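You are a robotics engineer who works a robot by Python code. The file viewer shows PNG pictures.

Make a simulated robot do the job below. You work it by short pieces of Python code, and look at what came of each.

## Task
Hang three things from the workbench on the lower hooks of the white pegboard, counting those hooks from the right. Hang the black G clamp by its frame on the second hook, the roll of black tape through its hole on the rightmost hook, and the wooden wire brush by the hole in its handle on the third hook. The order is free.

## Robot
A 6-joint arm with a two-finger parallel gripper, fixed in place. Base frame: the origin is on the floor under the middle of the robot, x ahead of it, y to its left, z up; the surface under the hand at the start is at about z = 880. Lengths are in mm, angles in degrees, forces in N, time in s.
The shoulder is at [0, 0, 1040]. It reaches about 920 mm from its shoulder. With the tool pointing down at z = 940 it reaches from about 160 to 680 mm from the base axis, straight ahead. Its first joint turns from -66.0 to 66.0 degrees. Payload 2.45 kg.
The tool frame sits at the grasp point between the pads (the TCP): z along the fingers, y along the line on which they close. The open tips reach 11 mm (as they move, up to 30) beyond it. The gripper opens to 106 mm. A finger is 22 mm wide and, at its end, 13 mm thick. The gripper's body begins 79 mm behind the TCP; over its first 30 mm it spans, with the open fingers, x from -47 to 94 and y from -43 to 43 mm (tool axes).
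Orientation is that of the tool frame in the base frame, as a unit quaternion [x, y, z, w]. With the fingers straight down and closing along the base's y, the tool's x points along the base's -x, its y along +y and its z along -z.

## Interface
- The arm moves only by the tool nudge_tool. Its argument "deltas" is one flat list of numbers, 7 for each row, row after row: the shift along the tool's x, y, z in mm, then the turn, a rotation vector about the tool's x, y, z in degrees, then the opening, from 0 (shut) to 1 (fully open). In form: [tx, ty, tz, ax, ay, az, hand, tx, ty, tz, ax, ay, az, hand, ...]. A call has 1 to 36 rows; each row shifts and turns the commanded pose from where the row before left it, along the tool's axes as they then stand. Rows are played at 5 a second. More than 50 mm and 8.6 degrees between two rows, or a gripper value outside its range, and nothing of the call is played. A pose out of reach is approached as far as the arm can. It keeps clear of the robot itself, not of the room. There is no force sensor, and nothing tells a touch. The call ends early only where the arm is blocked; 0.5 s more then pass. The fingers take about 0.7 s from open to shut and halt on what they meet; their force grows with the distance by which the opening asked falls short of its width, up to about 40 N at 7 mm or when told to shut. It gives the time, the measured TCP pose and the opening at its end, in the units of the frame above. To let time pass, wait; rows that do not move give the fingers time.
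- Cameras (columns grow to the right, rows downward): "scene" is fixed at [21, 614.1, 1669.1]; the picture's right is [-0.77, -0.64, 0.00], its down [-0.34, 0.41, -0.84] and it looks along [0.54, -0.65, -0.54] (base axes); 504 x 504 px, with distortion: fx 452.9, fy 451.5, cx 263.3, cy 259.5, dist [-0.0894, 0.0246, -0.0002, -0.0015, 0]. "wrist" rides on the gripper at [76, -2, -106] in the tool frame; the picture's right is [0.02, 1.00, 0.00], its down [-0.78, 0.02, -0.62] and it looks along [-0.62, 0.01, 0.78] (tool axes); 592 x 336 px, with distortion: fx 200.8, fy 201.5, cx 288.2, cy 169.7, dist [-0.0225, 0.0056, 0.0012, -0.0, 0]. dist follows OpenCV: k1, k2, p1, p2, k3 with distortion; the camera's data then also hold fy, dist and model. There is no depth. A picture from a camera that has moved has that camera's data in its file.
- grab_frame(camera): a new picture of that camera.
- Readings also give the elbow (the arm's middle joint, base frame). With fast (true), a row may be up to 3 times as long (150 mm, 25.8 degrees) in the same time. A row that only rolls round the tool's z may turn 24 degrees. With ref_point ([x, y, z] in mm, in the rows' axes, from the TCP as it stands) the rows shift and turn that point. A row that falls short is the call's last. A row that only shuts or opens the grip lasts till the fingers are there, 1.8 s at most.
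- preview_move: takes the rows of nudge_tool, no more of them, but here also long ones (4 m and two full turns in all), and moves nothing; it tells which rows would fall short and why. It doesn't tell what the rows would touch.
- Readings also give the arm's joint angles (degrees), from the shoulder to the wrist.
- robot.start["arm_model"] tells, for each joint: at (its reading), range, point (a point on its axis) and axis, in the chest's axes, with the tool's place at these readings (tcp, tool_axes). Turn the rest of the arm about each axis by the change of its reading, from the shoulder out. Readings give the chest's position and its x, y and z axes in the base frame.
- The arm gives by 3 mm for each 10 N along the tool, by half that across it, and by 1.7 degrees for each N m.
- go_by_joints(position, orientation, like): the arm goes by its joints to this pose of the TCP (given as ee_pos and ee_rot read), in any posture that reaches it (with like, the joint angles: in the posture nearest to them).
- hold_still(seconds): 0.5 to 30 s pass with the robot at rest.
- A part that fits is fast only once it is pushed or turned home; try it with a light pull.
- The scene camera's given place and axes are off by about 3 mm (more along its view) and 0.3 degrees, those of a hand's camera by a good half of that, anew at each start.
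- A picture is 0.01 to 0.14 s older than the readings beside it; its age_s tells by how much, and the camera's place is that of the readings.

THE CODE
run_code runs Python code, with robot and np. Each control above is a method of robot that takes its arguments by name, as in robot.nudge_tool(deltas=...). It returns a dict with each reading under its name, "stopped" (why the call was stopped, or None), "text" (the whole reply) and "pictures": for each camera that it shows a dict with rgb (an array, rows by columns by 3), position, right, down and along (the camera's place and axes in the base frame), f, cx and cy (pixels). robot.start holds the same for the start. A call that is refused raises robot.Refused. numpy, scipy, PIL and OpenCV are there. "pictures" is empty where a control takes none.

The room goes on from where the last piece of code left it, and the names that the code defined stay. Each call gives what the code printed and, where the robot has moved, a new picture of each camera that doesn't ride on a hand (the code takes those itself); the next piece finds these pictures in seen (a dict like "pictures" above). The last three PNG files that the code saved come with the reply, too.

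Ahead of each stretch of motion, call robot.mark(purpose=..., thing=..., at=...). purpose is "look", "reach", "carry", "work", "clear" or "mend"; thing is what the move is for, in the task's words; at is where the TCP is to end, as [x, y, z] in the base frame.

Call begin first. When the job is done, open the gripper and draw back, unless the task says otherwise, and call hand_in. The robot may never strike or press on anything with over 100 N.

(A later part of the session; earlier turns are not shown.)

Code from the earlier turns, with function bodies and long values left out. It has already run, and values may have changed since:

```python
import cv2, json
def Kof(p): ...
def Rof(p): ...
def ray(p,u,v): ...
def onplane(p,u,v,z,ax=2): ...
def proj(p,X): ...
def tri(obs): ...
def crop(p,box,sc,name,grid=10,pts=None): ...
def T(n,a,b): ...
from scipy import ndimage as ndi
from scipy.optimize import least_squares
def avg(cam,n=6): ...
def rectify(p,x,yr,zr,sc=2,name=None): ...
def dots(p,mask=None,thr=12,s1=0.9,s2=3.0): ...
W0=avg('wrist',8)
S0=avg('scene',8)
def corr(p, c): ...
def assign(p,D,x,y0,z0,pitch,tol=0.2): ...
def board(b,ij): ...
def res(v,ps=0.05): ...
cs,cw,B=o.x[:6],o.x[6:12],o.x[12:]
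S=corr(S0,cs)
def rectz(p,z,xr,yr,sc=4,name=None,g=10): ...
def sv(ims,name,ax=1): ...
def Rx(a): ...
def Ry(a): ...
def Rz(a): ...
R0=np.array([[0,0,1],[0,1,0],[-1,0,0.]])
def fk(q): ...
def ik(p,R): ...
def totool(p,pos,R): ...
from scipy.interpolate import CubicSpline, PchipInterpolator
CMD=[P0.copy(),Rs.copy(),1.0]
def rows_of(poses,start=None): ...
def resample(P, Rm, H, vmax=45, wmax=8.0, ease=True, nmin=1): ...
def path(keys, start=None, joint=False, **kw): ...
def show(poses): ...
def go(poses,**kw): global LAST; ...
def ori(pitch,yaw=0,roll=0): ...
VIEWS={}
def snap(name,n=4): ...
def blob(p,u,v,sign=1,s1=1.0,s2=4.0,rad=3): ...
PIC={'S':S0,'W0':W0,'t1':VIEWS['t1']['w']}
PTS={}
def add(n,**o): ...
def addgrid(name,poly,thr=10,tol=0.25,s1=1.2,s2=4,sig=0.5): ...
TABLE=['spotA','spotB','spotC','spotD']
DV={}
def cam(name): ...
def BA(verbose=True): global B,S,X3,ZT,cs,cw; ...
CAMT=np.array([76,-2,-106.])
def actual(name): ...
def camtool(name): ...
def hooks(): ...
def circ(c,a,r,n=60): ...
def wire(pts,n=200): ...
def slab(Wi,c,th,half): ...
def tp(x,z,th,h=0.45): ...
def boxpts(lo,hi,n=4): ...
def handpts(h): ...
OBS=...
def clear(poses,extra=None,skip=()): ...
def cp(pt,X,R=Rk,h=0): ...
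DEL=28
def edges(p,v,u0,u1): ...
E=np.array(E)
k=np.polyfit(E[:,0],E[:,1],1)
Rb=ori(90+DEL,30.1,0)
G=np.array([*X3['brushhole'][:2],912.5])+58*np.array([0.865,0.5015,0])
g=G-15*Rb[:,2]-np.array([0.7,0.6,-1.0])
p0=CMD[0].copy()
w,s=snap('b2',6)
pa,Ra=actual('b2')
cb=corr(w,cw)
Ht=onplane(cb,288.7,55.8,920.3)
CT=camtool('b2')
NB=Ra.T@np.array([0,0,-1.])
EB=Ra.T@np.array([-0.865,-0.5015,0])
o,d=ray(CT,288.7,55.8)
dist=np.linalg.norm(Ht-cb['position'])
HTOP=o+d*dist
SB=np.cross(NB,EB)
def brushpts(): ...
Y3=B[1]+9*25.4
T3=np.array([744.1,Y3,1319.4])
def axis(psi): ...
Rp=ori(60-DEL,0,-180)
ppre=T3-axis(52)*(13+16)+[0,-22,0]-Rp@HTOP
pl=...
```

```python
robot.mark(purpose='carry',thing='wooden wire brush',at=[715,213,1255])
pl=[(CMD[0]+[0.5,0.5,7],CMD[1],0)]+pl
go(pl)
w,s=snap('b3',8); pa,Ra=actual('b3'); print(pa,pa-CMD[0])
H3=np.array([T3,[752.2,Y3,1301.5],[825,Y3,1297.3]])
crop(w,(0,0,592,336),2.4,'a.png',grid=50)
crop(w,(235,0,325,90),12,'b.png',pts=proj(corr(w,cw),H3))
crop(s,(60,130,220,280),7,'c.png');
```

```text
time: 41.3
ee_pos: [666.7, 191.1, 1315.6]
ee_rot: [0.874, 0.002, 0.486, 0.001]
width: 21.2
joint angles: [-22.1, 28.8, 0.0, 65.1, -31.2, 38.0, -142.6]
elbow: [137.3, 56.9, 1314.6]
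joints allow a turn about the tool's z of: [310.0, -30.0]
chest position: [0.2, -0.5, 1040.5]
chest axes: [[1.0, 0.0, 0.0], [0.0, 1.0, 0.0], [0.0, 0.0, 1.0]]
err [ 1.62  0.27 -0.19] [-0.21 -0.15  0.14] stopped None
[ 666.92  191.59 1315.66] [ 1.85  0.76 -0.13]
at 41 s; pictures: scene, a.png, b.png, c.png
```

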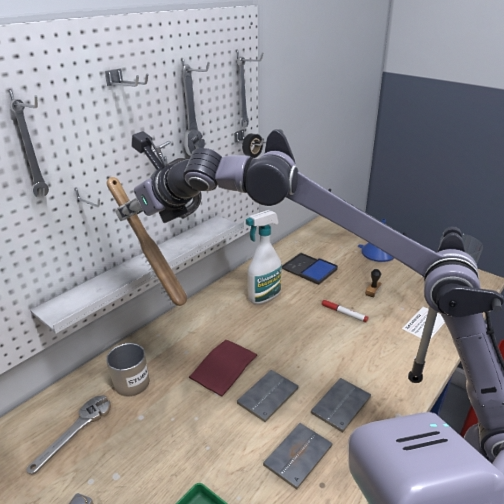

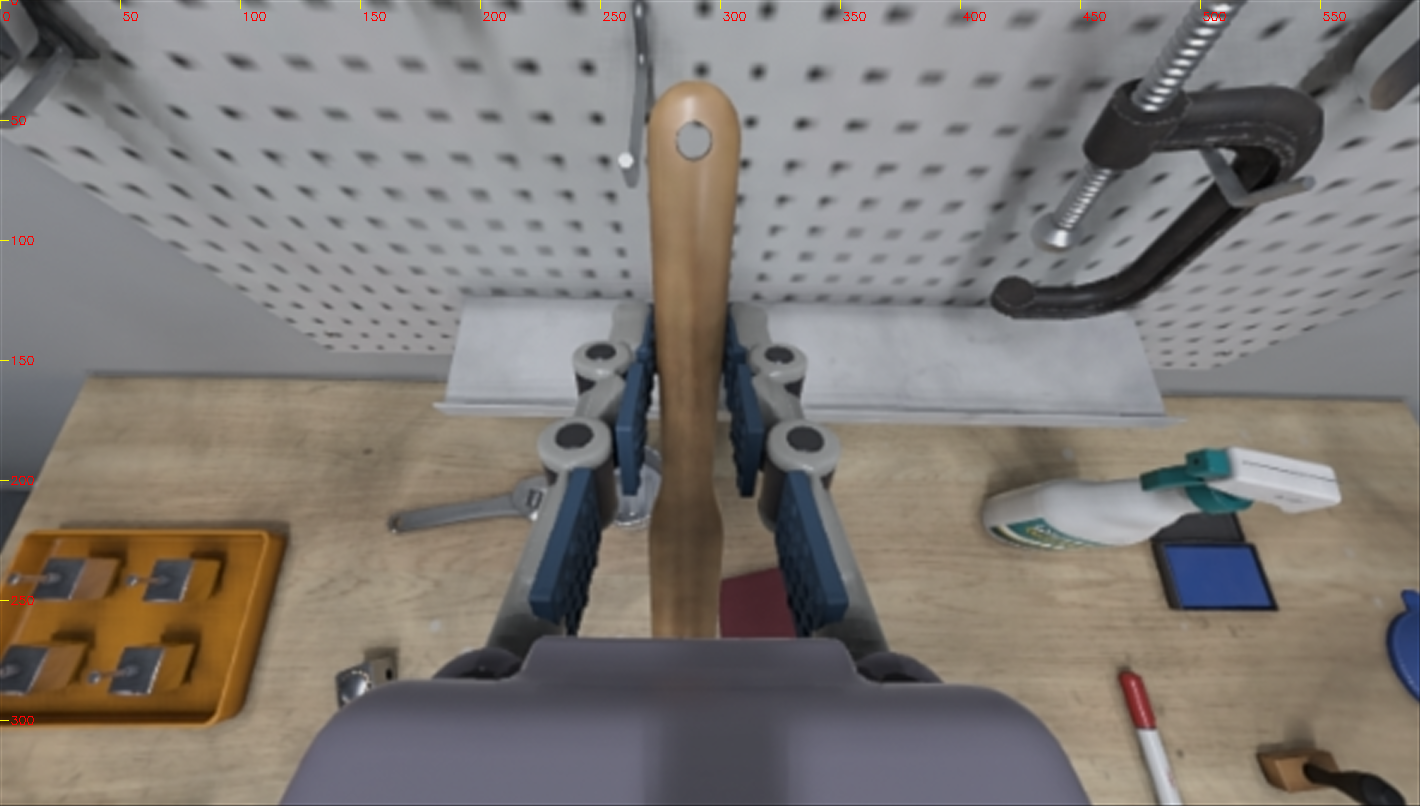

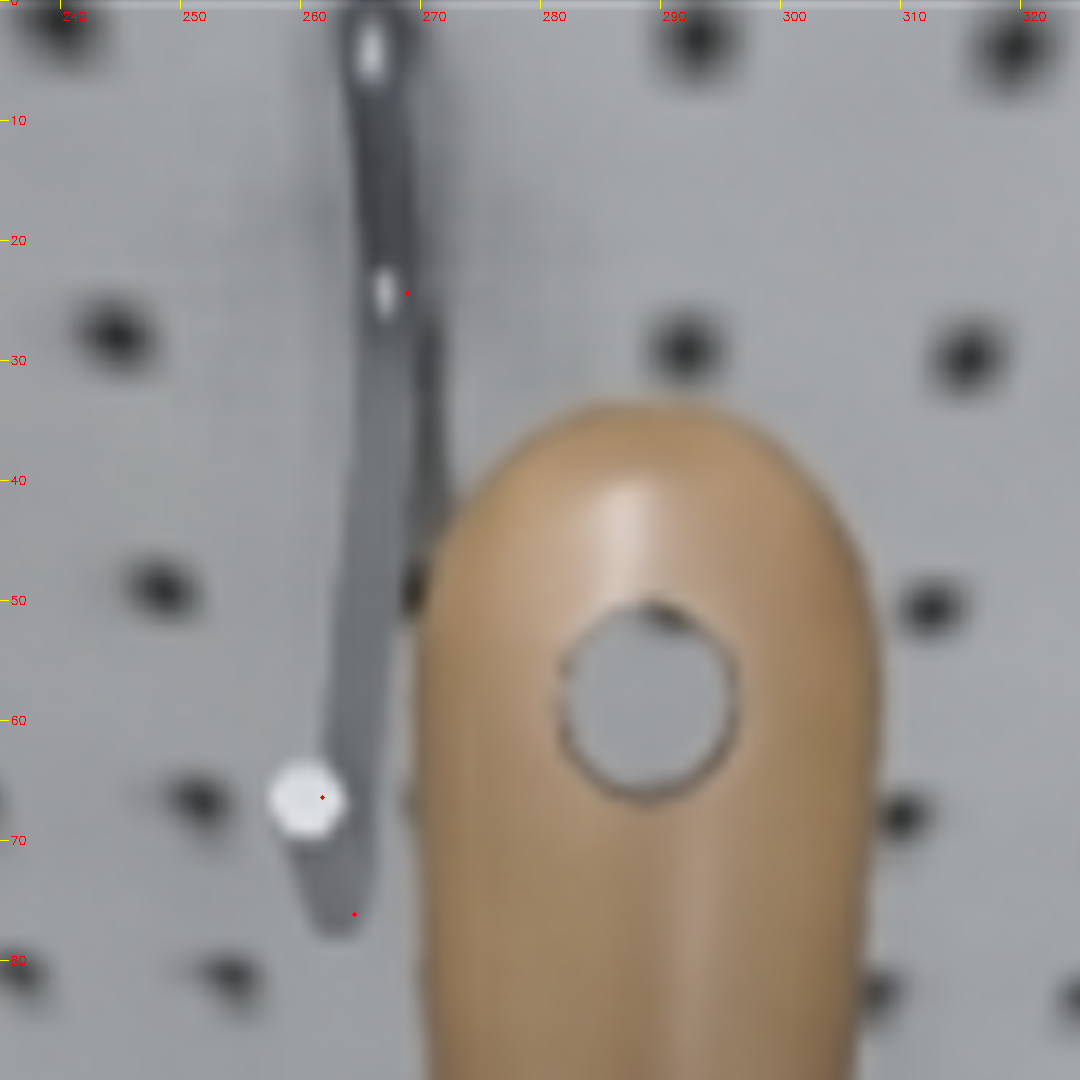

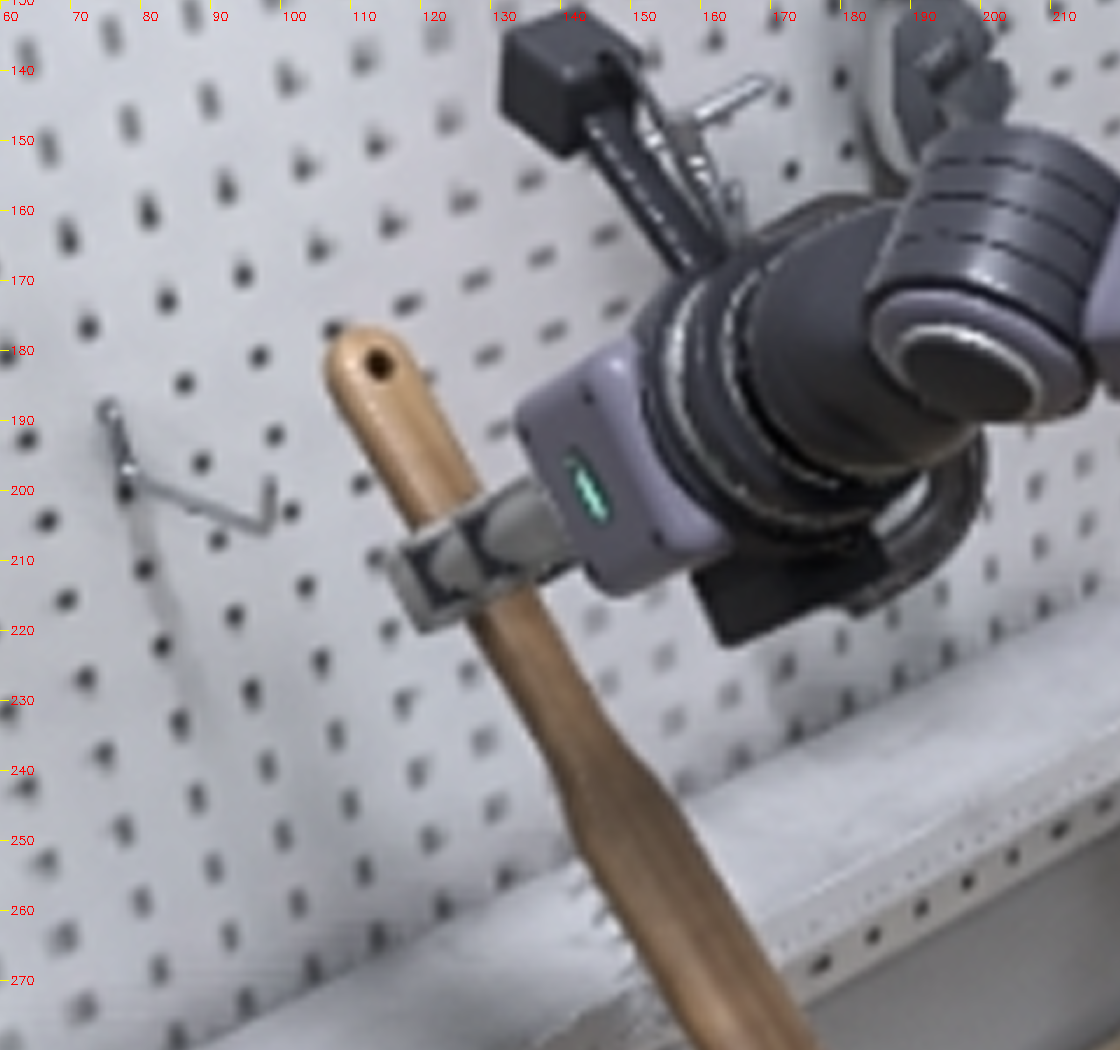

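```python
def holefit(p,u,v,r=7.5):
    im=p['rgb'].astype(float); g=(im[...,0]-im[...,2])/(im.sum(2)+1)
    pts=[]
    for t in np.linspace(0,2*np.pi,32,endpoint=False):
        rr=np.linspace(r*0.5,r*1.5,60); val=ndi.map_coordinates(g,[v+rr*np.sin(t),u+rr*np.cos(t)],order=1); mid=(val[:8].mean()+val[-8:].mean())/2
        i=np.argmax(val>mid); pts.append((u+rr[i]*np.cos(t),v+rr[i]*np.sin(t)))
    return cv2.fitEllipse(np.array(pts,np.float32))
print(holefit(w,289,58.5))
w2=avg('wrist',4); print(holefit(w2,289,58.5))
o=robot.hold_still(seconds=1.0); print(o['text'])
w3=avg('wrist',4); print(holefit(w3,289,58.5)); s3=avg('scene',4)
crop(s3,(95,165,205,320),7,'c.png');
crop(w3,(235,0,325,90),12,'b.png');
```

```text
((288.9637756347656, 58.46014404296875), (14.890336990356445, 15.255622863769531), 8.030083656311035)
((288.96392822265625, 58.44154739379883), (14.844340324401855, 15.242877960205078), 9.681458473205566)
time: 42.3
ee_pos: [666.6, 190.7, 1315.5]
ee_rot: [0.874, 0.001, 0.486, 0.001]
width: 21.2
joint angles: [-22.0, 28.8, 0.0, 65.1, -31.2, 38.0, -142.6]
elbow: [138.0, 57.3, 1313.6]
chest position: [0.2, -0.5, 1040.5]
chest axes: [[1.0, 0.0, 0.0], [0.0, 1.0, 0.0], [0.0, 0.0, 1.0]]
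((288.9623107910156, 58.453819274902344), (14.856903076171875, 15.263751029968262), 12.383358001708984)
at 42 s; pictures: scene, c.png, b.png
```

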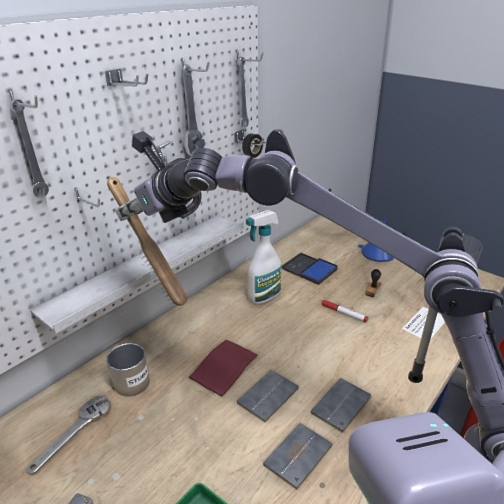

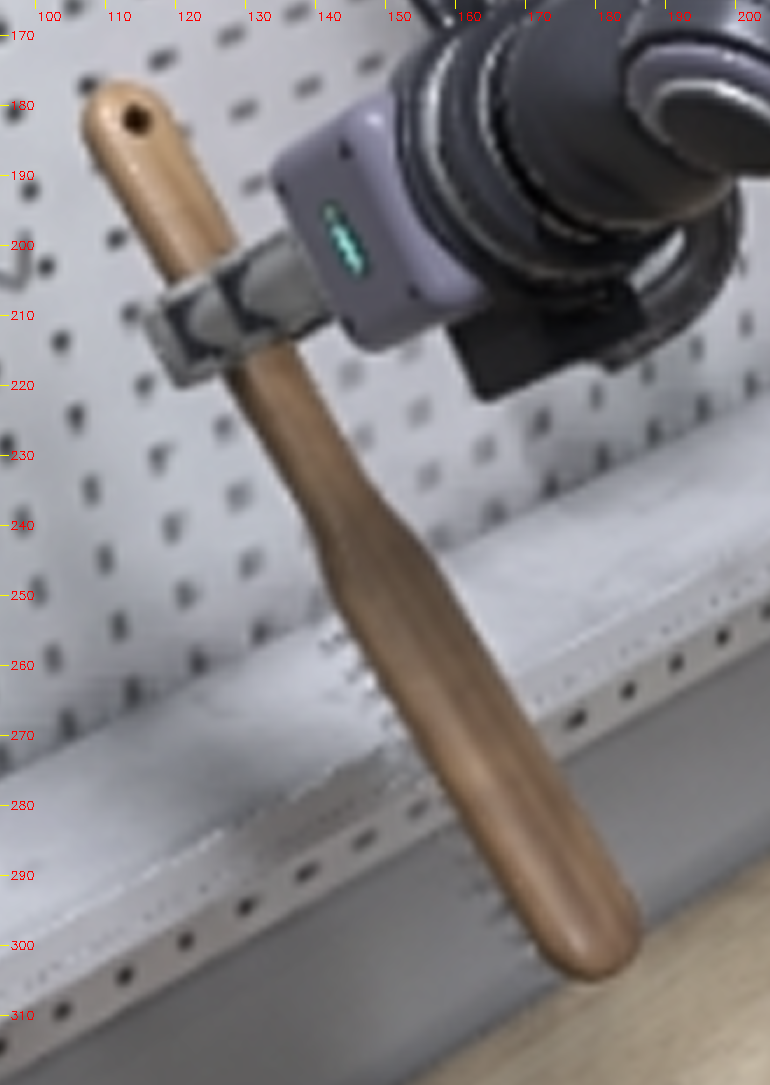

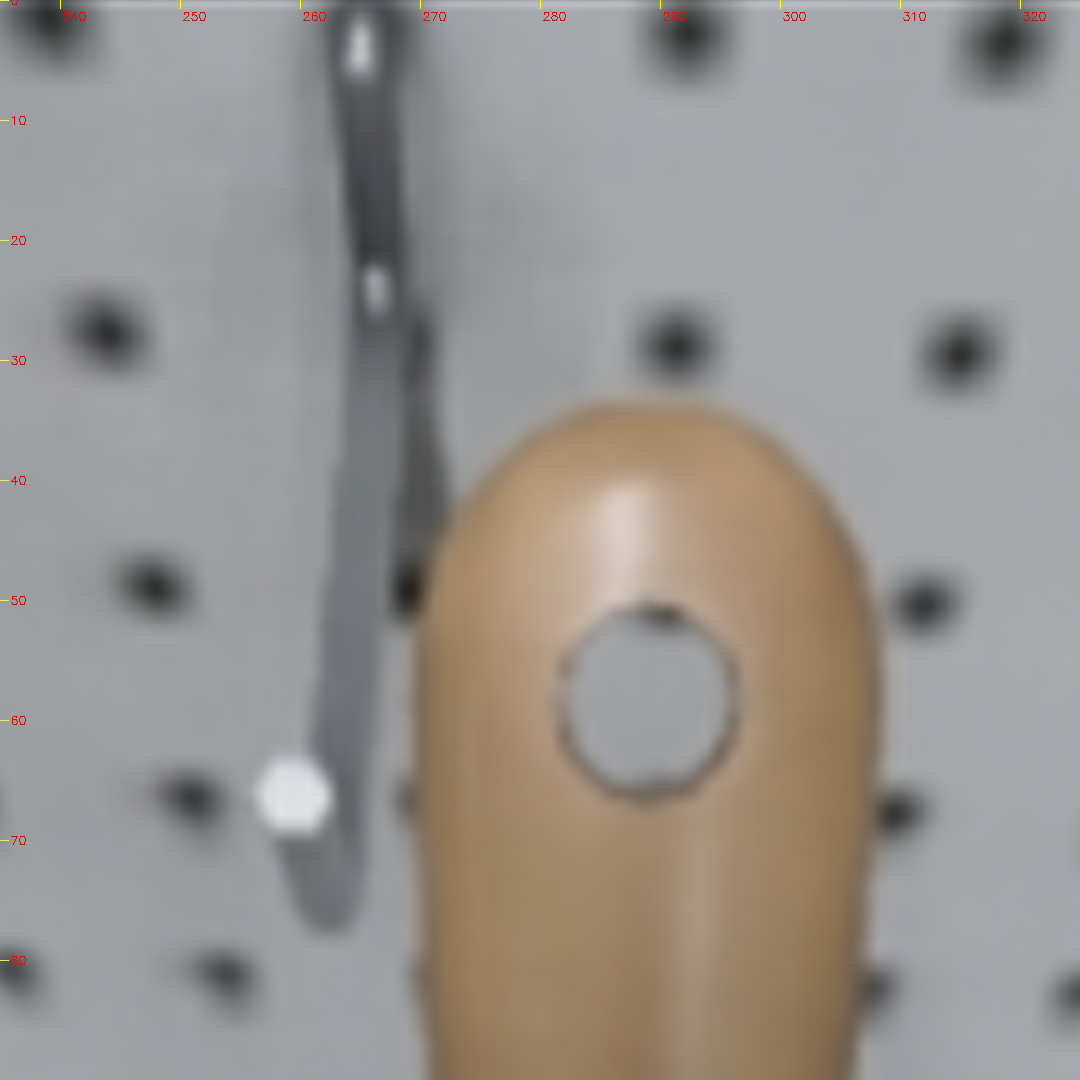

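```python
LAST=o; w,s=snap('b4',8); pa,Ra=actual('b4'); PIC['b4']=w
addgrid('b4',[[(60,5),(255,5),(255,118),(120,118),(60,70)],[(315,5),(430,5),(400,118),(315,118)]],thr=8,tol=0.2,s1=1.5,s2=5,sig=0.7)
add('h3tip',S=(98.6,197.9),b4=(259.4,66.3))
add('hole2',b4=(288.96,58.45),S=blob(s,114.2,182,-1,rad=1))
BA(); cb=cam('b4')
pa=np.array(w['position'])+DV['b4']-Ra@CAMT; print('tcp',pa,pa-CMD[0])
HT2=Ra.T@(X3['hole2']-pa); print('hole top in tool',HT2)
yb=X3['hole2'][1]
for nm,p in(('head end',(182,303.5)),('handle end',(111,177.5)),('head mid',(160,265)),('neck',(137.5,228))):
    X=onplane(S,*p,yb,1); print(nm,X,Ra.T@(X-pa))
print('dia',15.2*np.dot(X3['hole2']-cb['position'],cb['along'])/201,'wire',6.2*np.dot(X3['h3tip']-cb['position'],cb['along'])/201)
def pv(p,R):
    r=rows_of([(p,R,0)]); return robot.preview_move(deltas=r.ravel().tolist())['text']
for phi in (34,36,38,40,42):
    R=ori(phi,0,-180); p=X3['h3tip']-axis(phi+10)*14-R@HT2; print(phi,round(ik(p,R)[1],1),pv(p,R)[:300])
```

```text
b4 110 109 [1.84 0.26]
cs [0.17, -1.54, 0.27, 0.07, 0.28, 0.17] cw [1.66, -0.03, -1.74, 0.08, -0.13, 0.11] B [827.43, -14.24, 1316.96, 25.41, -0.01] table 879.9 rms 0.49 {'W0': array([ 0.22, -0.43, -0.1 ]), 't1': array([0.6 , 0.29, 0.04]), 't3': array([-0.51,  0.95, -0.21]), 'b1': array([-0.25, -0.55, -0.03]), 'b4': array([-0.07, -0.11,  0.23])}
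spotA [453.03 260.9  879.87] {'S': [0.1, -0.1], 'W0': [-0.5, -0.6], 't1': [0.1, 0.1]}
spotB [523.21 224.96 879.87] {'S': [0.0, -0.3], 't1': [0.1, -0.1]}
spotC [559.42 258.56 879.87] {'S': [-0.1, -0.2], 'W0': [0.2, -0.2], 't1': [-0.1, -0.1]}
spotD [614.77 298.95 879.86] {'S': [0.0, -0.1], 'W0': [0.2, -0.1], 't1': [-0.0, 0.0]}
brushhole [ 322.17 -218.29  920.46] {'S': [-0.4, 0.0], 'W0': [0.2, -0.1], 'b1': [-0.0, -0.1]}
pad1 [639.95   8.24 882.63] {'S': [0.0, 0.0], 'W0': [0.0, 0.1]}
pad2 [542.12   0.92 883.93] {'S': [0.2, 0.2], 'W0': [0.0, 0.4]}
clampT [ 726.31 -123.19  894.77] {'S': [0.0, 0.0], 'W0': [-0.0, 0.0]}
tape [504.83 277.58 899.05] {'S': [-0.0, -0.1], 'W0': [0.4, 0.2], 't1': [-0.0, -0.1]}
h1Ltip [ 735.36 -257.4  1319.83] {'S': [-0.1, 0.3], 't3': [-0.0, 0.1]}
h1Rtip [ 734.31 -278.94 1319.82] {'S': [-0.0, 0.1], 't3': [-0.0, 0.0]}
h2tip [ 744.08  -14.23 1319.37] {'S': [0.0, 0.1], 't3': [-0.0, 0.0]}
spotE [192.2  -49.43 879.87] {'W0': [0.3, -0.0], 'b1': [-0.1, -0.1]}
knot [ 457.89 -313.05  879.87] {'W0': [-0.1, -0.0], 'b1': [0.0, 0.0]}
h3tip [ 743.63  214.05 1319.89] {'S': [0.3, 0.2], 'b4': [-0.1, -0.1]}
hole2 [ 716.09  191.55 1351.5 ] {'b4': [-0.1, -0.1], 'S': [0.3, 0.2]}
tcp [ 667.07  191.6  1315.84] [1.99 0.77 0.06]
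hole top in tool [56.15  0.18 22.83]
head end [ 562.59  191.55 1147.83] [-197.85   -0.49   -0.1 ]
handle end [ 726.04  191.55 1358.26] [67.14  0.21 27.71]
head mid [ 613.69  191.55 1212.98] [-115.55   -0.27    8.93]
neck [ 666.99  191.55 1272.99] [-36.45  -0.07  22.54]
dia 8.709929751682916 wire 4.749705495327432
34 582.6 every row is in reach
36 590.9 every row is in reach
38 599.2 every row is in reach
40 607.7 would fall short: row 1 (row 1: the arm is stretched; short by 7.0 mm and 2.0 degrees; no clear posture reaches the last pose from here; it does with the tool turned by [7.0, -11.0, 8.0] degrees about the base axes)
42 616.3 would fall short: row 1 (row 1: the arm is stretched; short by 11.0 mm and 4.0 degrees; no clear posture reaches the last pose from here; it does with the tool turned by [7.0, -11.0, 8.0] degrees about the base axes)
at 42 s; pictures: scene
```

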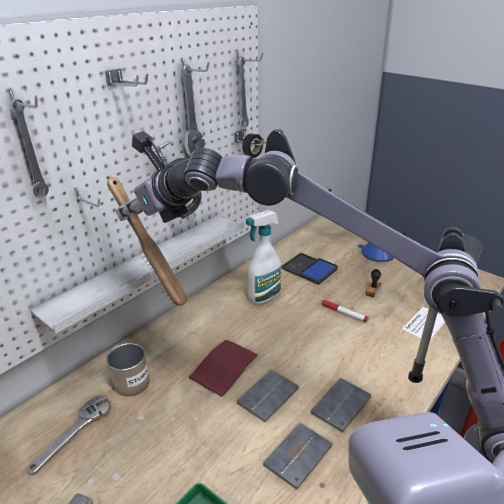

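```python
from scipy.optimize import minimize
T3=X3['h3tip'].copy(); Y3=T3[1]
print('bend from scene',onplane(S,97.8,205.6,Y3,1),'from hand',onplane(cb,262.3,75.3,Y3,1), 'c5', onplane(corr(VIEWS['c5']['w'],cw),440.2,236,Y3,1),onplane(corr(VIEWS['c5']['w'],cw),435,249.6,Y3,1))
D2=9.0
NB=np.array([-np.sin(np.radians(D2)),0,np.cos(np.radians(D2))]); EB=np.array([np.cos(np.radians(D2)),0,np.sin(np.radians(D2))]); HTOP=HT2.copy()
def RB(psi,yaw,spin): # hole axis pitched by psi, yawed, brush spun about it
    return Rz(yaw)@Ry(psi)@Rx(spin)@Ry(-D2)@R0@Rz(-180)
tipdir=axis(65)
for dmax in (590,595):
  for spinmax in (0,10,20,40):
    def f(v):
        R=RB(*v); return np.degrees(np.arccos((R@NB)@tipdir))
    def con(v):
        R=RB(*v); p=T3-(R@NB)*9-R@HTOP; return dmax-ik(p,R)[1]
    o_=minimize(f,[45,0,0],constraints=[{'type':'ineq','fun':con}],bounds=[(30,70),(-30,30),(-spinmax,spinmax)]); R=RB(*o_.x)
    print(dmax,o_.x,round(o_.fun,1),ik(T3-(R@NB)*9-R@HTOP,R)[0])
# outline overlay
def outline():
    prof=[(10.5,3),(8,8),(0,11.8),(-20,11.7),(-58,10.5),(-100,8.7),(-112,9),(-135,15),(-235,15),(-247,10),(-252,0)]
    P=[(a,sg*b,7) for a,b in prof for sg in(1,-1)]; P=np.array(P,float); return HTOP+P[:,:1]*EB+P[:,1:2]*np.array([0,1,0])+P[:,2:]*NB
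crop(s,(95,165,205,320),7,'c.png',pts=proj(S,outline()@Ra.T+pa));
```

```text
bend from scene [ 753.31  214.05 1301.58] from hand [ 752.11  214.05 1302.36] c5 [ 753.21  214.05 1301.08] [ 744.13  214.05 1318.98]
590 [46.72  8.62  0.  ] 18.9 [ -19.4    38.07    0.     59.04  -13.58   39.01 -162.73]
590 [46.74  6.7  -8.99] 18.6 [ -18.68   37.96    0.     58.93  -12.86   38.98 -171.43]
590 [46.74  6.7  -8.99] 18.6 [ -18.68   37.96    0.     58.93  -12.86   38.98 -171.43]
590 [46.74  6.7  -8.99] 18.6 [ -18.68   37.96    0.     58.93  -12.86   38.98 -171.43]
595 [47.86  8.36  0.  ] 17.7 [ -19.47   40.84    0.     55.66  -13.45   40.18 -162.62]
595 [47.89  6.43 -9.18] 17.5 [ -18.71   40.73    0.     55.55  -12.62   40.14 -171.59]
595 [47.89  6.43 -9.18] 17.5 [ -18.71   40.73    0.     55.55  -12.62   40.14 -171.59]
595 [47.89  6.43 -9.18] 17.5 [ -18.71   40.73    0.     55.55  -12.62   40.14 -171.59]
at 42 s; pictures: c.png
```

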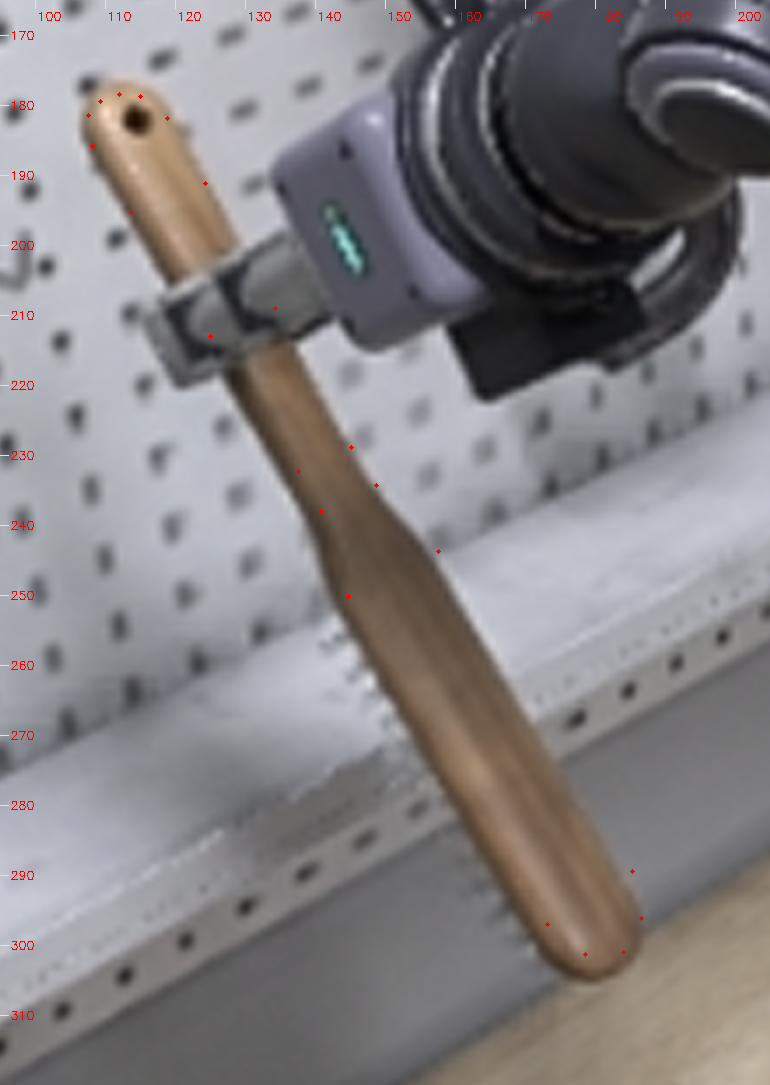

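```python
crop(w,(165,115,245,195),12,'a.png')
print(tri([(S,53,324.7),(cb,181,168.3)]),tri([(S,55.5,333),(cb,186,172.5)]),tri([(S,29.5,310),(cb,194,123.5)]))
print([onplane(S,*p,734,0) for p in ((53,324.7),(100,298.3),(55.5,333),(100,307.5))])
crop(S0,(20,290,100,350),10,'c.png',pts=proj(S,[[734,y,z] for y in (366,330,300) for z in (1115,1091)]));
```

```text
(array([ 730.92,  368.68, 1119.56]), [0.0, 0.0]) (array([ 730.36,  369.32, 1099.6 ]), [0.0, 0.0]) (array([ 827.9 ,  370.  , 1105.35]), [0.6, 0.6])
[array([ 734.  ,  367.61, 1117.16]), array([ 734.  ,  262.83, 1118.58]), array([ 734.  ,  368.08, 1096.69]), array([ 734.  ,  267.62, 1097.77])]
at 42 s; pictures: a.png, c.png
```

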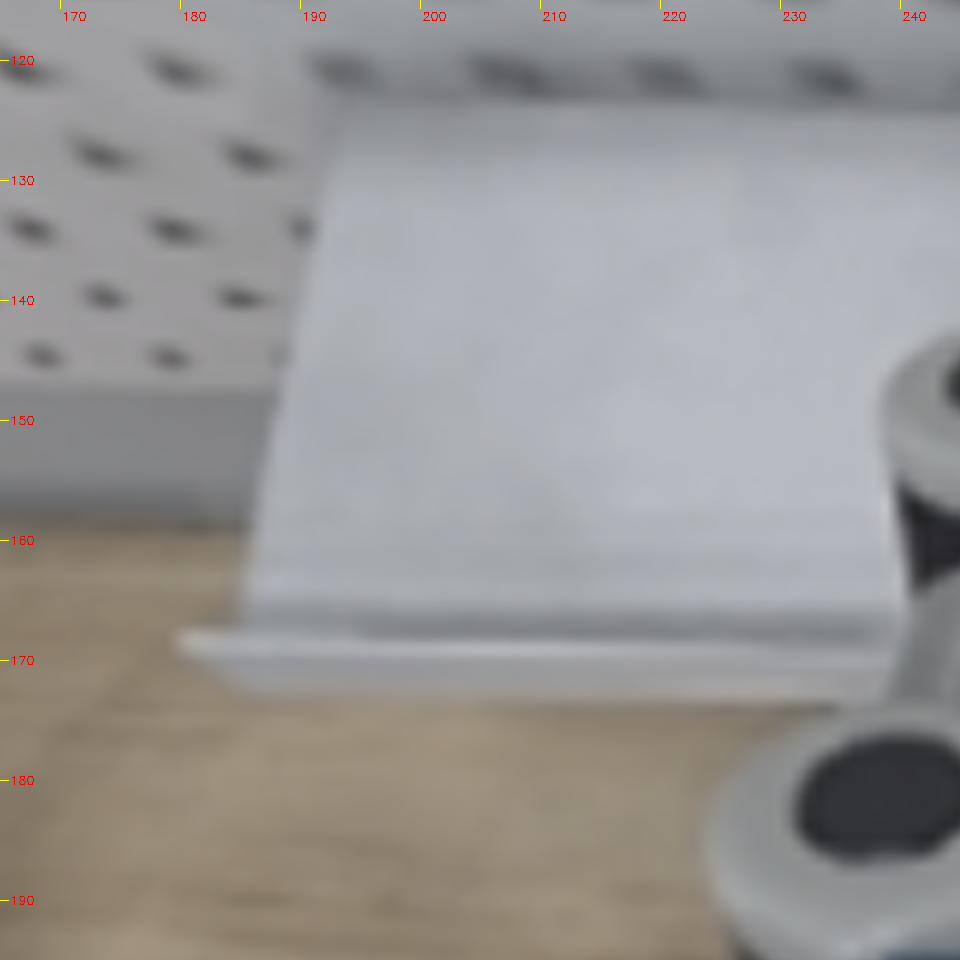

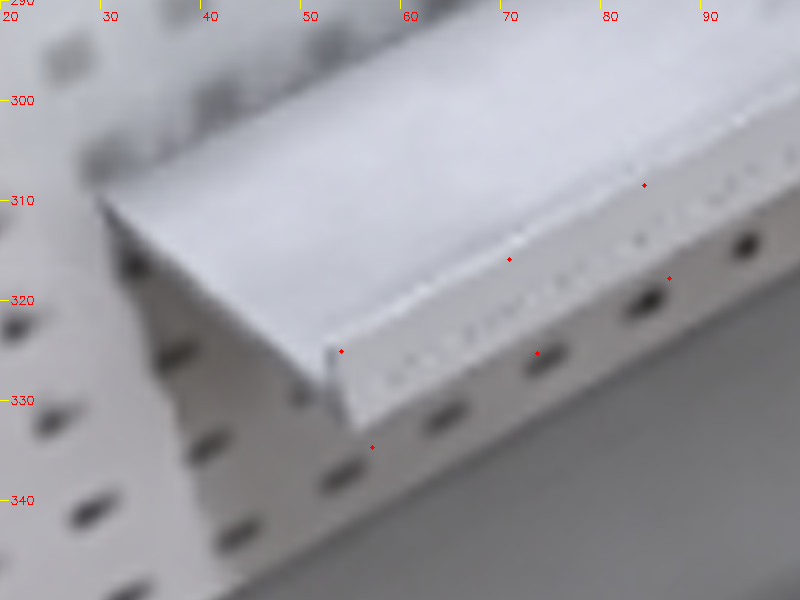

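```python
PT=np.array([8,0,23.]); OFF=np.array([1.2,0.7,-0.5])
def pp(X,phi):
    R=ori(phi,0,-180); return (np.array(X,float)-R@PT-OFF,R,0)
print(CMD[0]+CMD[1]@PT)
pl=[pp([699,188,1305],30),pp([718,182,1294],26),pp([738,178,1285],21.5),pp([752,176,1280],17.5),pp([759,176,1278],14.5),pp([761,176,1277],11),pp([761,176,1277],6),pp([761,176,1277],1),pp([761,176,1277],-3),pp([761,176,1277],-5)]
OBS['h3']=([741,211,1296],[827,217,1323]); OBS['shelf']=([730,-175,1097],[827,370,1120])
show(pl); clear(pl)
robot.mark(purpose='mend',thing='wooden wire brush',at=[round(float(x)) for x in pl[-1][0]])
go(pl)
w,s=snap('b5',8); pa,Ra=actual('b5'); print(pa,pa-CMD[0])
crop(w,(200,0,380,280),4,'a.png',grid=20)
crop(w,(235,10,325,100),12,'b.png')
crop(s,(60,160,200,320),7,'c.png');
```

```text
[ 688.82  190.83 1310.38]
[ 673.88  187.3  1310.07] z [0.87, 0.0, -0.5] h0.00 [ -21.45   27.92   68.21  -32.35   36.29 -141.84] 563
[ 692.62  181.3  1297.39] z [0.9, 0.0, -0.44] h0.00 [ -20.38   27.75   73.9   -35.53   32.59 -139.72] 552
[ 712.47  177.3  1286.49] z [0.93, 0.0, -0.37] h0.00 [ -19.5    28.71   78.95  -40.28   28.71 -135.98] 543
[ 726.46  175.3  1279.79] z [0.95, 0.0, -0.3] h0.00 [ -18.99   29.66   82.79  -45.91   25.61 -131.14] 537
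[ 733.53  175.3  1276.51] z [0.97, 0.0, -0.25] h0.00 [ -18.86   30.13   85.47  -51.34   23.63 -126.23] 532
[ 735.7   175.3  1274.04] z [0.98, 0.0, -0.19] h0.00 [ -18.89   29.78   88.83  -59.02   21.76 -119.14] 522
[ 736.09  175.3  1271.95] z [0.99, 0.0, -0.1] h0.00 [ -18.98   29.37   93.35  -72.09   19.87 -106.9 ] 509
[ 736.66  175.3  1269.9 ] z [1.0, 0.0, -0.02] h0.00 [-19.    29.66  97.54 -86.93  19.03 -92.9 ] 498
[ 737.25  175.3  1268.31] z [1.0, 0.0, 0.05] h0.00 [-18.97  30.36 100.65 -99.16  19.2  -81.34] 491
[ 737.58  175.3  1267.53] z [1.0, 0.0, 0.09] h0.00 [ -18.94   30.85  102.13 -105.08   19.57  -75.75] 488
10 rows 23.408030566824984 5.000000000000001
every row is in reach
{'board': (62, 9), 'h3': (19, 4)}
time: 44.8
ee_pos: [735.7, 177.6, 1265.8]
ee_rot: [0.677, 0.002, 0.736, -0.001]
width: 21.2
joint angles: [-19.0, 30.7, 0.0, 102.3, -104.7, 19.3, -76.2]
elbow: [152.1, 52.2, 1310.1]
joints allow a turn about the tool's z of: [250.0, -90.0]
chest position: [0.2, -0.5, 1040.5]
chest axes: [[1.0, 0.0, 0.0], [0.0, 1.0, 0.0], [0.0, 0.0, 1.0]]
err [-1.88  2.3  -1.73] [-0.09  0.22  0.24] stopped None
[ 736.54  177.08 1266.2 ] [-1.05  1.78 -1.32]
at 45 s; pictures: scene, a.png, b.png, c.png
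```

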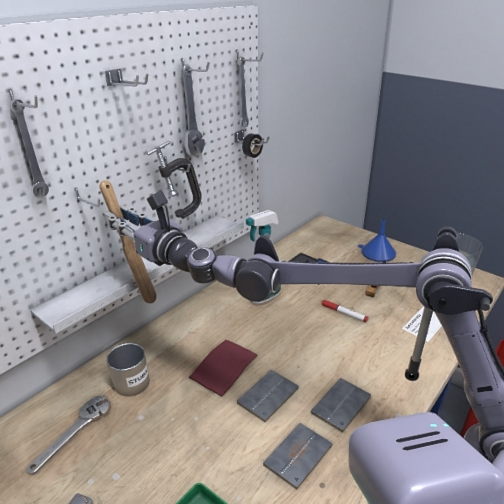

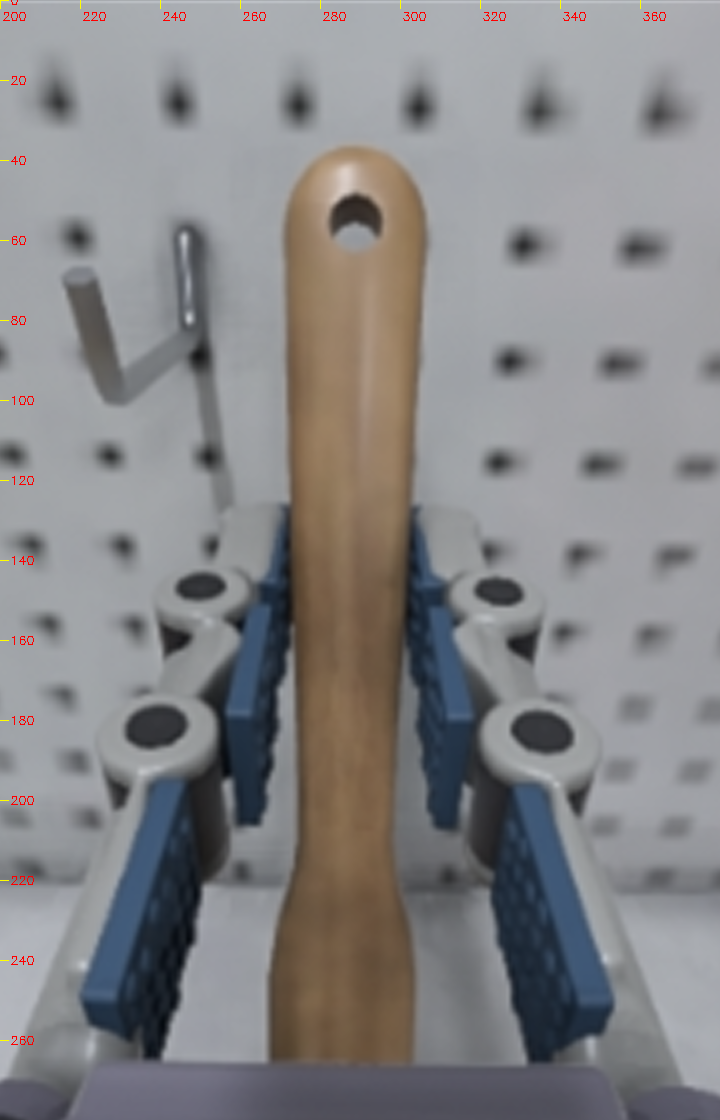

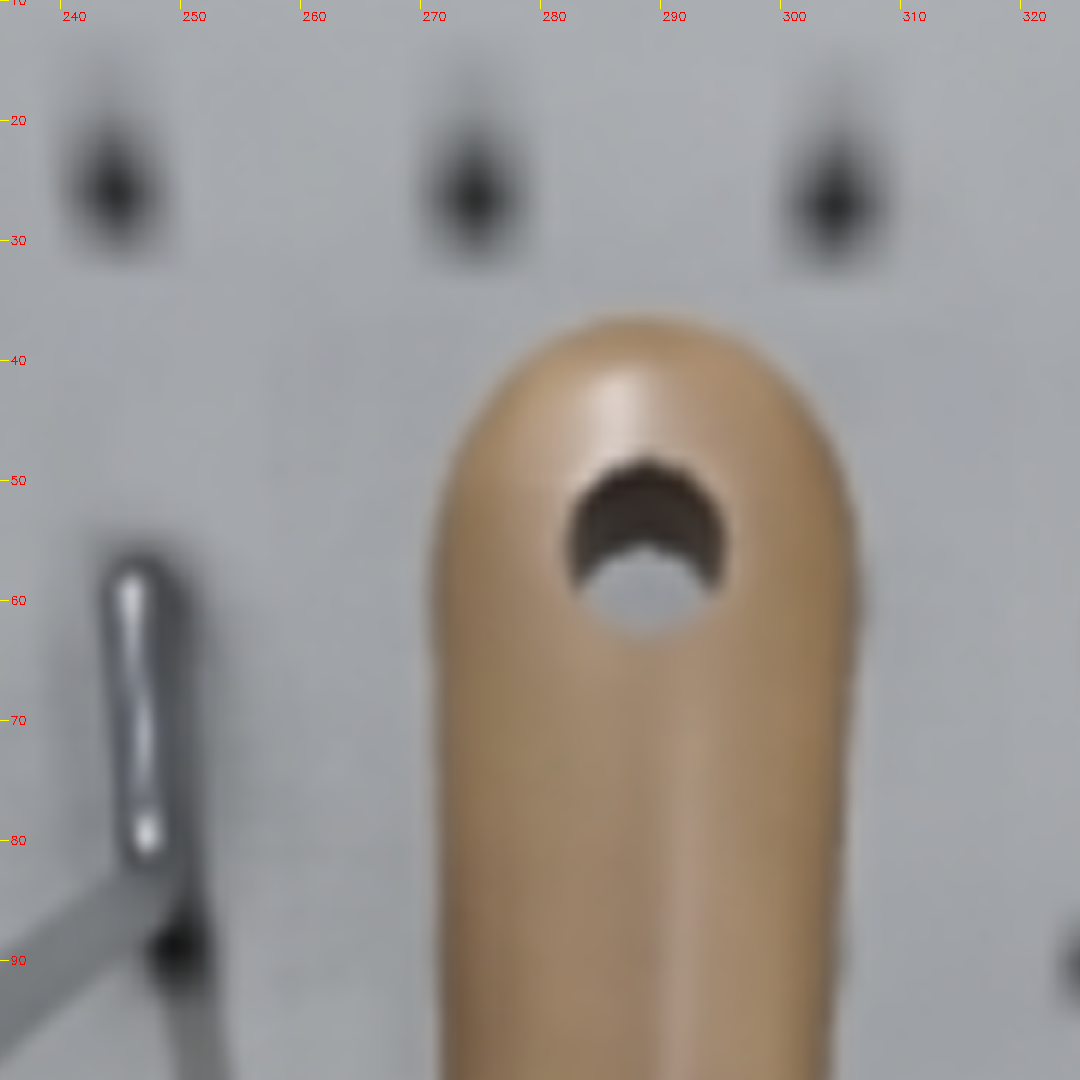

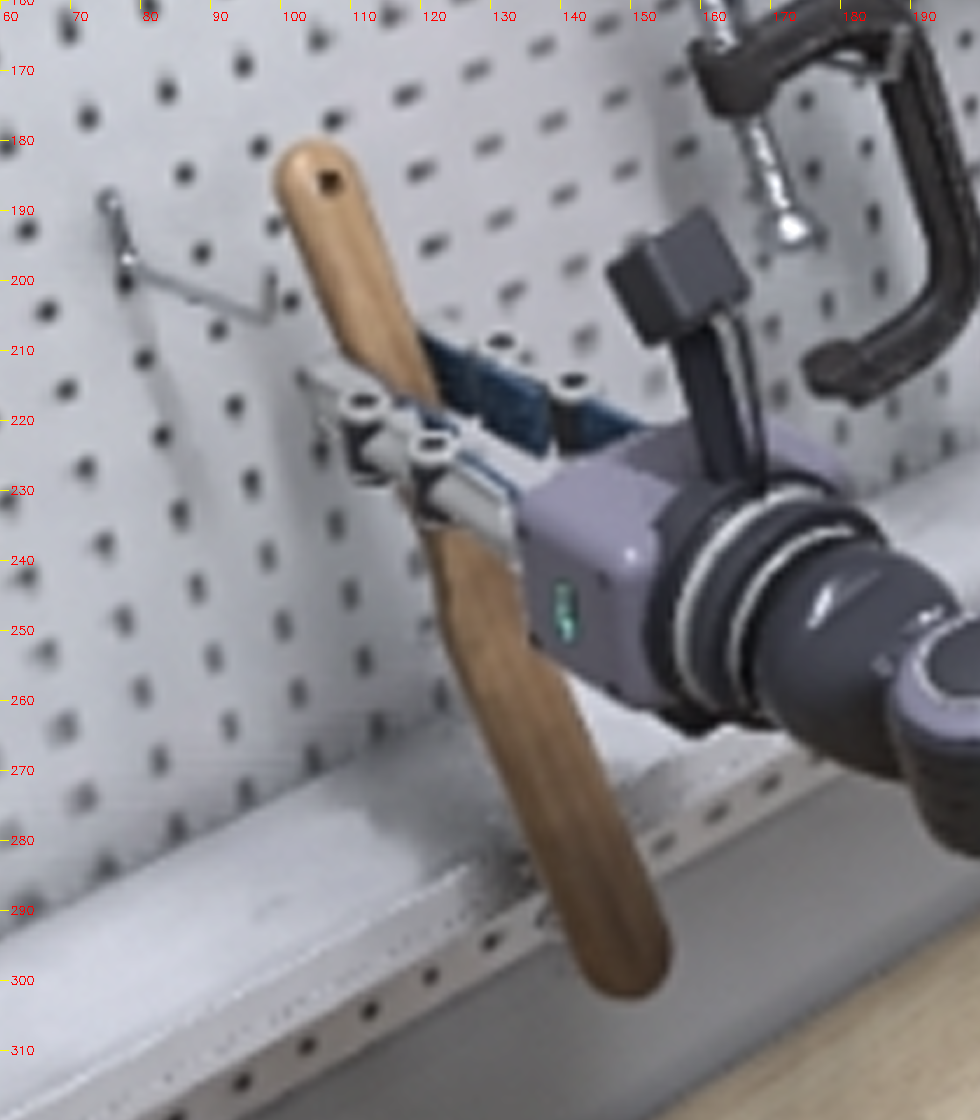

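```python
PIC['b5']=w
addgrid('b5',[[(60,12),(205,12),(205,135),(60,150)],[(315,12),(480,12),(480,150),(350,150),(315,120)],[(205,12),(315,12),(315,33),(205,33)]],thr=8,tol=0.2,s1=2,s2=6,sig=0.8)
add('h3tip',b5=(219.8,68.9)); add('hole3',b5=(288.9,55.5),S=blob(s,107.2,185.7,-1,rad=1))
BA(False); c5_=cam('b5'); T3=X3['h3tip'].copy(); Y3=T3[1]; print(T3,{k:proj(cam(k),T3)[0]-uv for k,uv in PTS['h3tip'].items()})
pa=np.array(w['position'])+DV['b5']-Ra@CAMT
print('hole top in tool',Ra.T@(X3['hole3']-pa))
print('bend',onplane(c5_,229.6,98,Y3,1),'shank',onplane(c5_,244,87.2,Y3,1))
crop(w,(205,50,265,110),16,'a.png',pts=proj(c5_,wire([T3,[752.6,Y3,1301.8],[825,Y3,1297.6]],40)))
```

```text
b5 69 62 [-0.5   0.54]
cs [-0.08, -1.67, 0.23, 0.08, 0.3, 0.19] cw [1.72, 0.01, -1.89, 0.07, -0.16, 0.14] B [827.36, -14.51, 1317.2, 25.41, 0.02] table 880.1 rms 0.60 {'W0': array([ 0.14, -0.31, -0.2 ]), 't1': array([0.77, 0.29, 0.12]), 't3': array([-0.45,  0.73, -0.16]), 'b1': array([-0.38, -0.53,  0.05]), 'b4': array([ 0.13, -0.4 ,  0.34]), 'b5': array([-0.18,  0.28, -0.22])}
[ 744.29  214.04 1319.4 ] {'S': array([0.07, 0.54]), 'b4': array([-0.32,  0.06]), 'b5': array([ 0.25, -0.16])}
hole top in tool [55.34  0.48 37.91]
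bend [ 755.27  214.04 1301.12] shank [ 802.73  214.04 1298.27]
at 45 s; pictures: a.png
```

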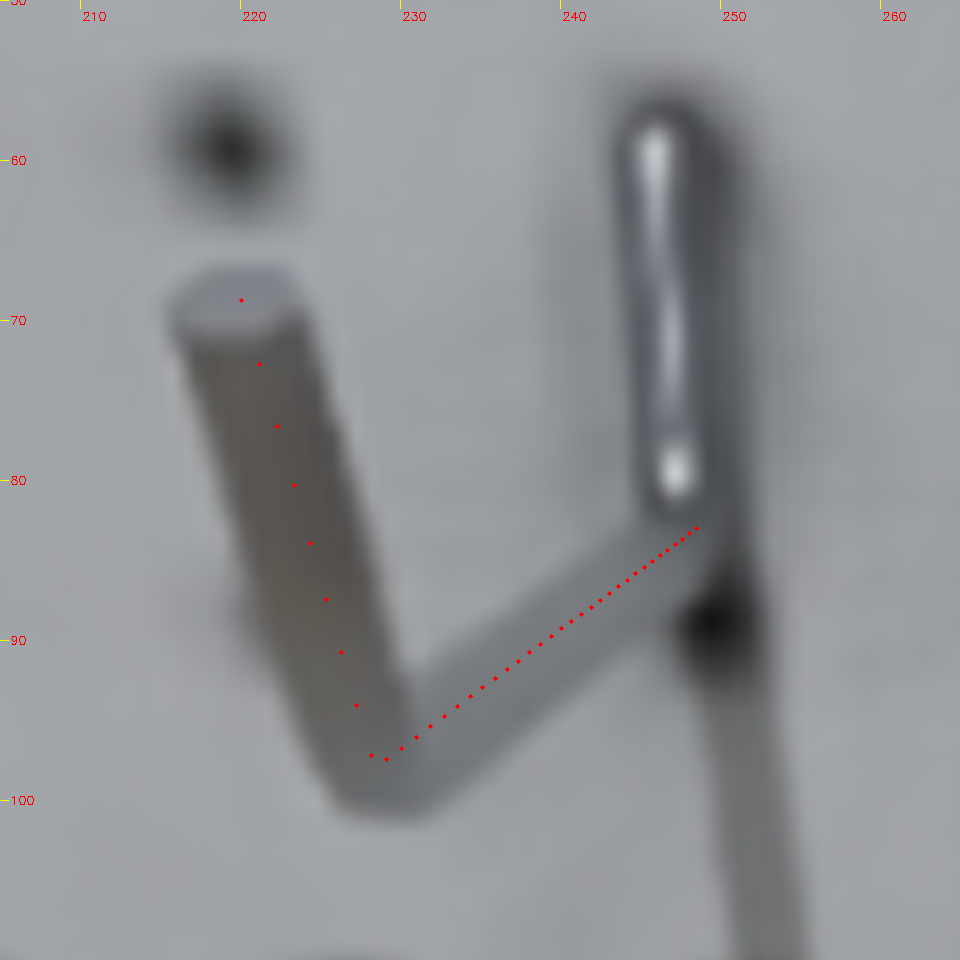

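```python
HTOP=np.array([55.3,0.4,37.9]); D2=27.5
def setb(d):
    global NB,EB,D2
    D2=d; NB=np.array([-np.sin(np.radians(d)),0,np.cos(np.radians(d))]); EB=np.array([np.cos(np.radians(d)),0,np.sin(np.radians(d))])
setb(27.5)
K3=np.array([752.6,Y3,1301.8]); TD=(K3-T3)/np.linalg.norm(K3-T3); HK=wire([T3,K3,[825,Y3,1297.6]],500)
OFF=np.array([1.3,0.8,-0.5])
def hp(Xtop,psi,h=0):
    R=ori(psi-D2,0,-180); return (np.array(Xtop,float)-R@HTOP-OFF,R,h)
end=T3-TD*(13+5)
st=CMD[0]+OFF+CMD[1]@HTOP; print(st,end)
ks=np.array([st,[752,180,1331],[733,196,1342],end-TD*4.5+[0,-2,0],end]); ps=np.array([22.5,36,52,58,59])
u=np.r_[0,np.cumsum(np.linalg.norm(np.diff(ks,axis=0),axis=1)+np.diff(ps)*1.0)]
n=15; t=(1-np.cos(np.pi*np.arange(1,n+1)/n))/2*u[-1]
pl=[hp(PchipInterpolator(u,ks)(x),float(PchipInterpolator(u,ps)(x))) for x in t]
def hookgap(p,R):
    q=(HK-(p+OFF))@R-HTOP; a=np.stack([q@EB,q[:,1],q@NB],1)
    return np.linalg.norm(np.maximum(np.maximum(np.array([-255,-12,0])-a,a-np.array([11,12,14])),0),axis=1).min()-2.25
show(pl); clear(pl); print([round(hookgap(p,R),1) for p,R,h in pl])
```

```text
[ 771.82  175.7  1325.42] [ 736.6   214.04 1335.67]
[ 736.38  175.32 1267.93] z [1.0, 0.0, 0.08] h0.00 [ -18.99   30.52  101.86 -103.71   19.51  -77.05] 488
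[ 732.87  175.46 1269.18] z [1.0, 0.0, 0.06] h0.00 [-19.14  29.58 101.04 -99.6   19.39 -80.94] 487
[ 727.31  175.88 1271.33] z [1.0, 0.0, 0.02] h0.00 [-19.39  28.18  99.61 -92.95  19.41 -87.22] 487
[ 720.15  176.76 1274.43] z [1.0, 0.0, -0.03] h0.00 [-19.74  26.53  97.5  -84.3   19.83 -95.37] 489
[ 711.95  178.16 1278.49] z [1.0, 0.0, -0.09] h0.00 [ -20.16   24.92   94.71  -74.63   20.84 -104.41] 492
[ 703.31  180.   1283.48] z [0.99, 0.0, -0.16] h0.00 [ -20.61   23.61   91.28  -65.08   22.52 -113.23] 499
[ 693.69  182.82 1290.19] z [0.97, 0.0, -0.23] h0.00 [ -21.15   22.69   87.09  -56.34   24.93 -121.13] 508
[ 684.27  186.78 1297.77] z [0.95, 0.0, -0.31] h0.00 [ -21.77   22.51   82.39  -49.11   27.85 -127.44] 520
[ 677.22  191.51 1304.36] z [0.93, 0.0, -0.37] h0.00 [ -22.35   23.34   77.74  -43.61   30.79 -132.04] 534
[ 673.97  196.57 1308.42] z [0.91, 0.0, -0.42] h0.00 [ -22.79   25.1    73.67  -39.68   33.35 -135.2 ] 547
[ 672.87  203.45 1310.62] z [0.89, 0.0, -0.46] h0.00 [ -23.35   27.47   70.05  -37.08   35.6  -137.1 ] 559
[ 672.58  209.29 1311.65] z [0.87, 0.0, -0.49] h0.00 [ -23.79   29.71   67.17  -35.39   37.28 -138.24] 568
[ 672.81  212.19 1311.59] z [0.86, 0.0, -0.51] h0.00 [ -23.97   31.2    65.42  -34.32   38.26 -139.  ] 573
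[ 673.73  213.33 1309.61] z [0.85, 0.0, -0.52] h0.00 [ -23.99   31.91   64.99  -33.74   38.7  -139.44] 575
[ 674.09  213.64 1308.83] z [0.85, 0.0, -0.52] h0.00 [ -23.99   32.12   64.9   -33.56   38.83 -139.58] 576
15 rows 12.725144331500974 4.292836873277729
every row is in reach
{'board': (63, 0), 'h3': (21, 5)}
[np.float64(24.1), np.float64(23.9), np.float64(23.5), np.float64(22.6), np.float64(21.2), np.float64(19.4), np.float64(16.6), np.float64(13.0), np.float64(11.4), np.float64(9.7), np.float64(8.1), np.float64(7.0), np.float64(5.5), np.float64(2.7), np.float64(1.7)]
at 45 s; pictures: scene
```

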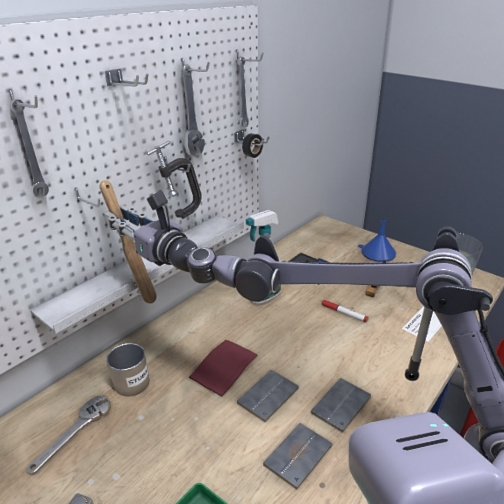

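```python
end=T3-TD*20
ks=np.array([st,[752,180,1331],[732,196,1343],end-TD*3.5+[0,-2,0],end])
u=np.r_[0,np.cumsum(np.linalg.norm(np.diff(ks,axis=0),axis=1)+np.diff(ps)*1.0)]
t=(1-np.cos(np.pi*np.arange(1,n+1)/n))/2*u[-1]
pl=[hp(PchipInterpolator(u,ks)(x),float(PchipInterpolator(u,ps)(x))) for x in t]; pl+=[pl[-1]]
robot.mark(purpose='carry',thing='wooden wire brush',at=[715,214,1258])
go(pl)
def locate(name,polys=None):
    # hand camera's place from the board's grid
    w=VIEWS[name]['w']; m=np.zeros((336,592),np.uint8)
    for pl_ in polys or [[(60,5),(255,5),(255,112),(120,112),(60,70)],[(315,5),(430,5),(400,112),(315,112)]]: cv2.fillPoly(m,[np.array(pl_)],1)
    c=corr(w,cw); D=dots(w,m>0,8,1.5,5); d,i,e=assign(c,D,B[0],B[1],B[2],B[3],0.2)
    def mk(v):
        q=corr(c,np.r_[0,0,0,v[3:]]); q['position']=q['position']+v[:3]; return q
    o=least_squares(lambda v:np.r_[(proj(mk(v),board(B,i))-d).ravel()/0.6,v[:3]/0.8,v[3:]/0.08],np.zeros(6),loss='soft_l1')
    print(name,len(d),'shift',o.x); return mk(o.x)
w,s=snap('b6',8); pa,Ra=actual('b6'); print(pa,pa-CMD[0])
c6=locate('b6'); c4=locate('b4'); print('ref resid',proj(c4,T3)-(259.4,66.3))
crop(w,(250,0,330,90),12,'b.png',pts=proj(c6,HK[::12]))
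crop(s,(60,160,200,320),7,'c.png');
```

```text
time: 48.2
ee_pos: [674.2, 214.1, 1310.2]
ee_rot: [0.872, 0.0, 0.489, -0.002]
width: 21.2
joint angles: [-23.8, 32.2, 0.0, 64.7, -33.2, 38.6, -139.8]
elbow: [153.8, 69.1, 1306.4]
joints allow a turn about the tool's z of: [310.0, -30.0]
chest position: [0.2, -0.5, 1040.5]
chest axes: [[1.0, 0.0, 0.0], [0.0, 1.0, 0.0], [0.0, 0.0, 1.0]]
err [ 0.96  0.46 -0.43] [ 0.2  -0.07  0.11] stopped None
[ 674.96  213.56 1309.43] [ 1.72 -0.08 -1.2 ]
b6 87 shift [ 0.41  0.91  1.14 -0.   -0.01  0.02]
b4 93 shift [ 0.16  0.3   0.63 -0.04  0.13  0.02]
ref resid [[0.14 0.2 ]]
at 48 s; pictures: scene, b.png, c.png
```

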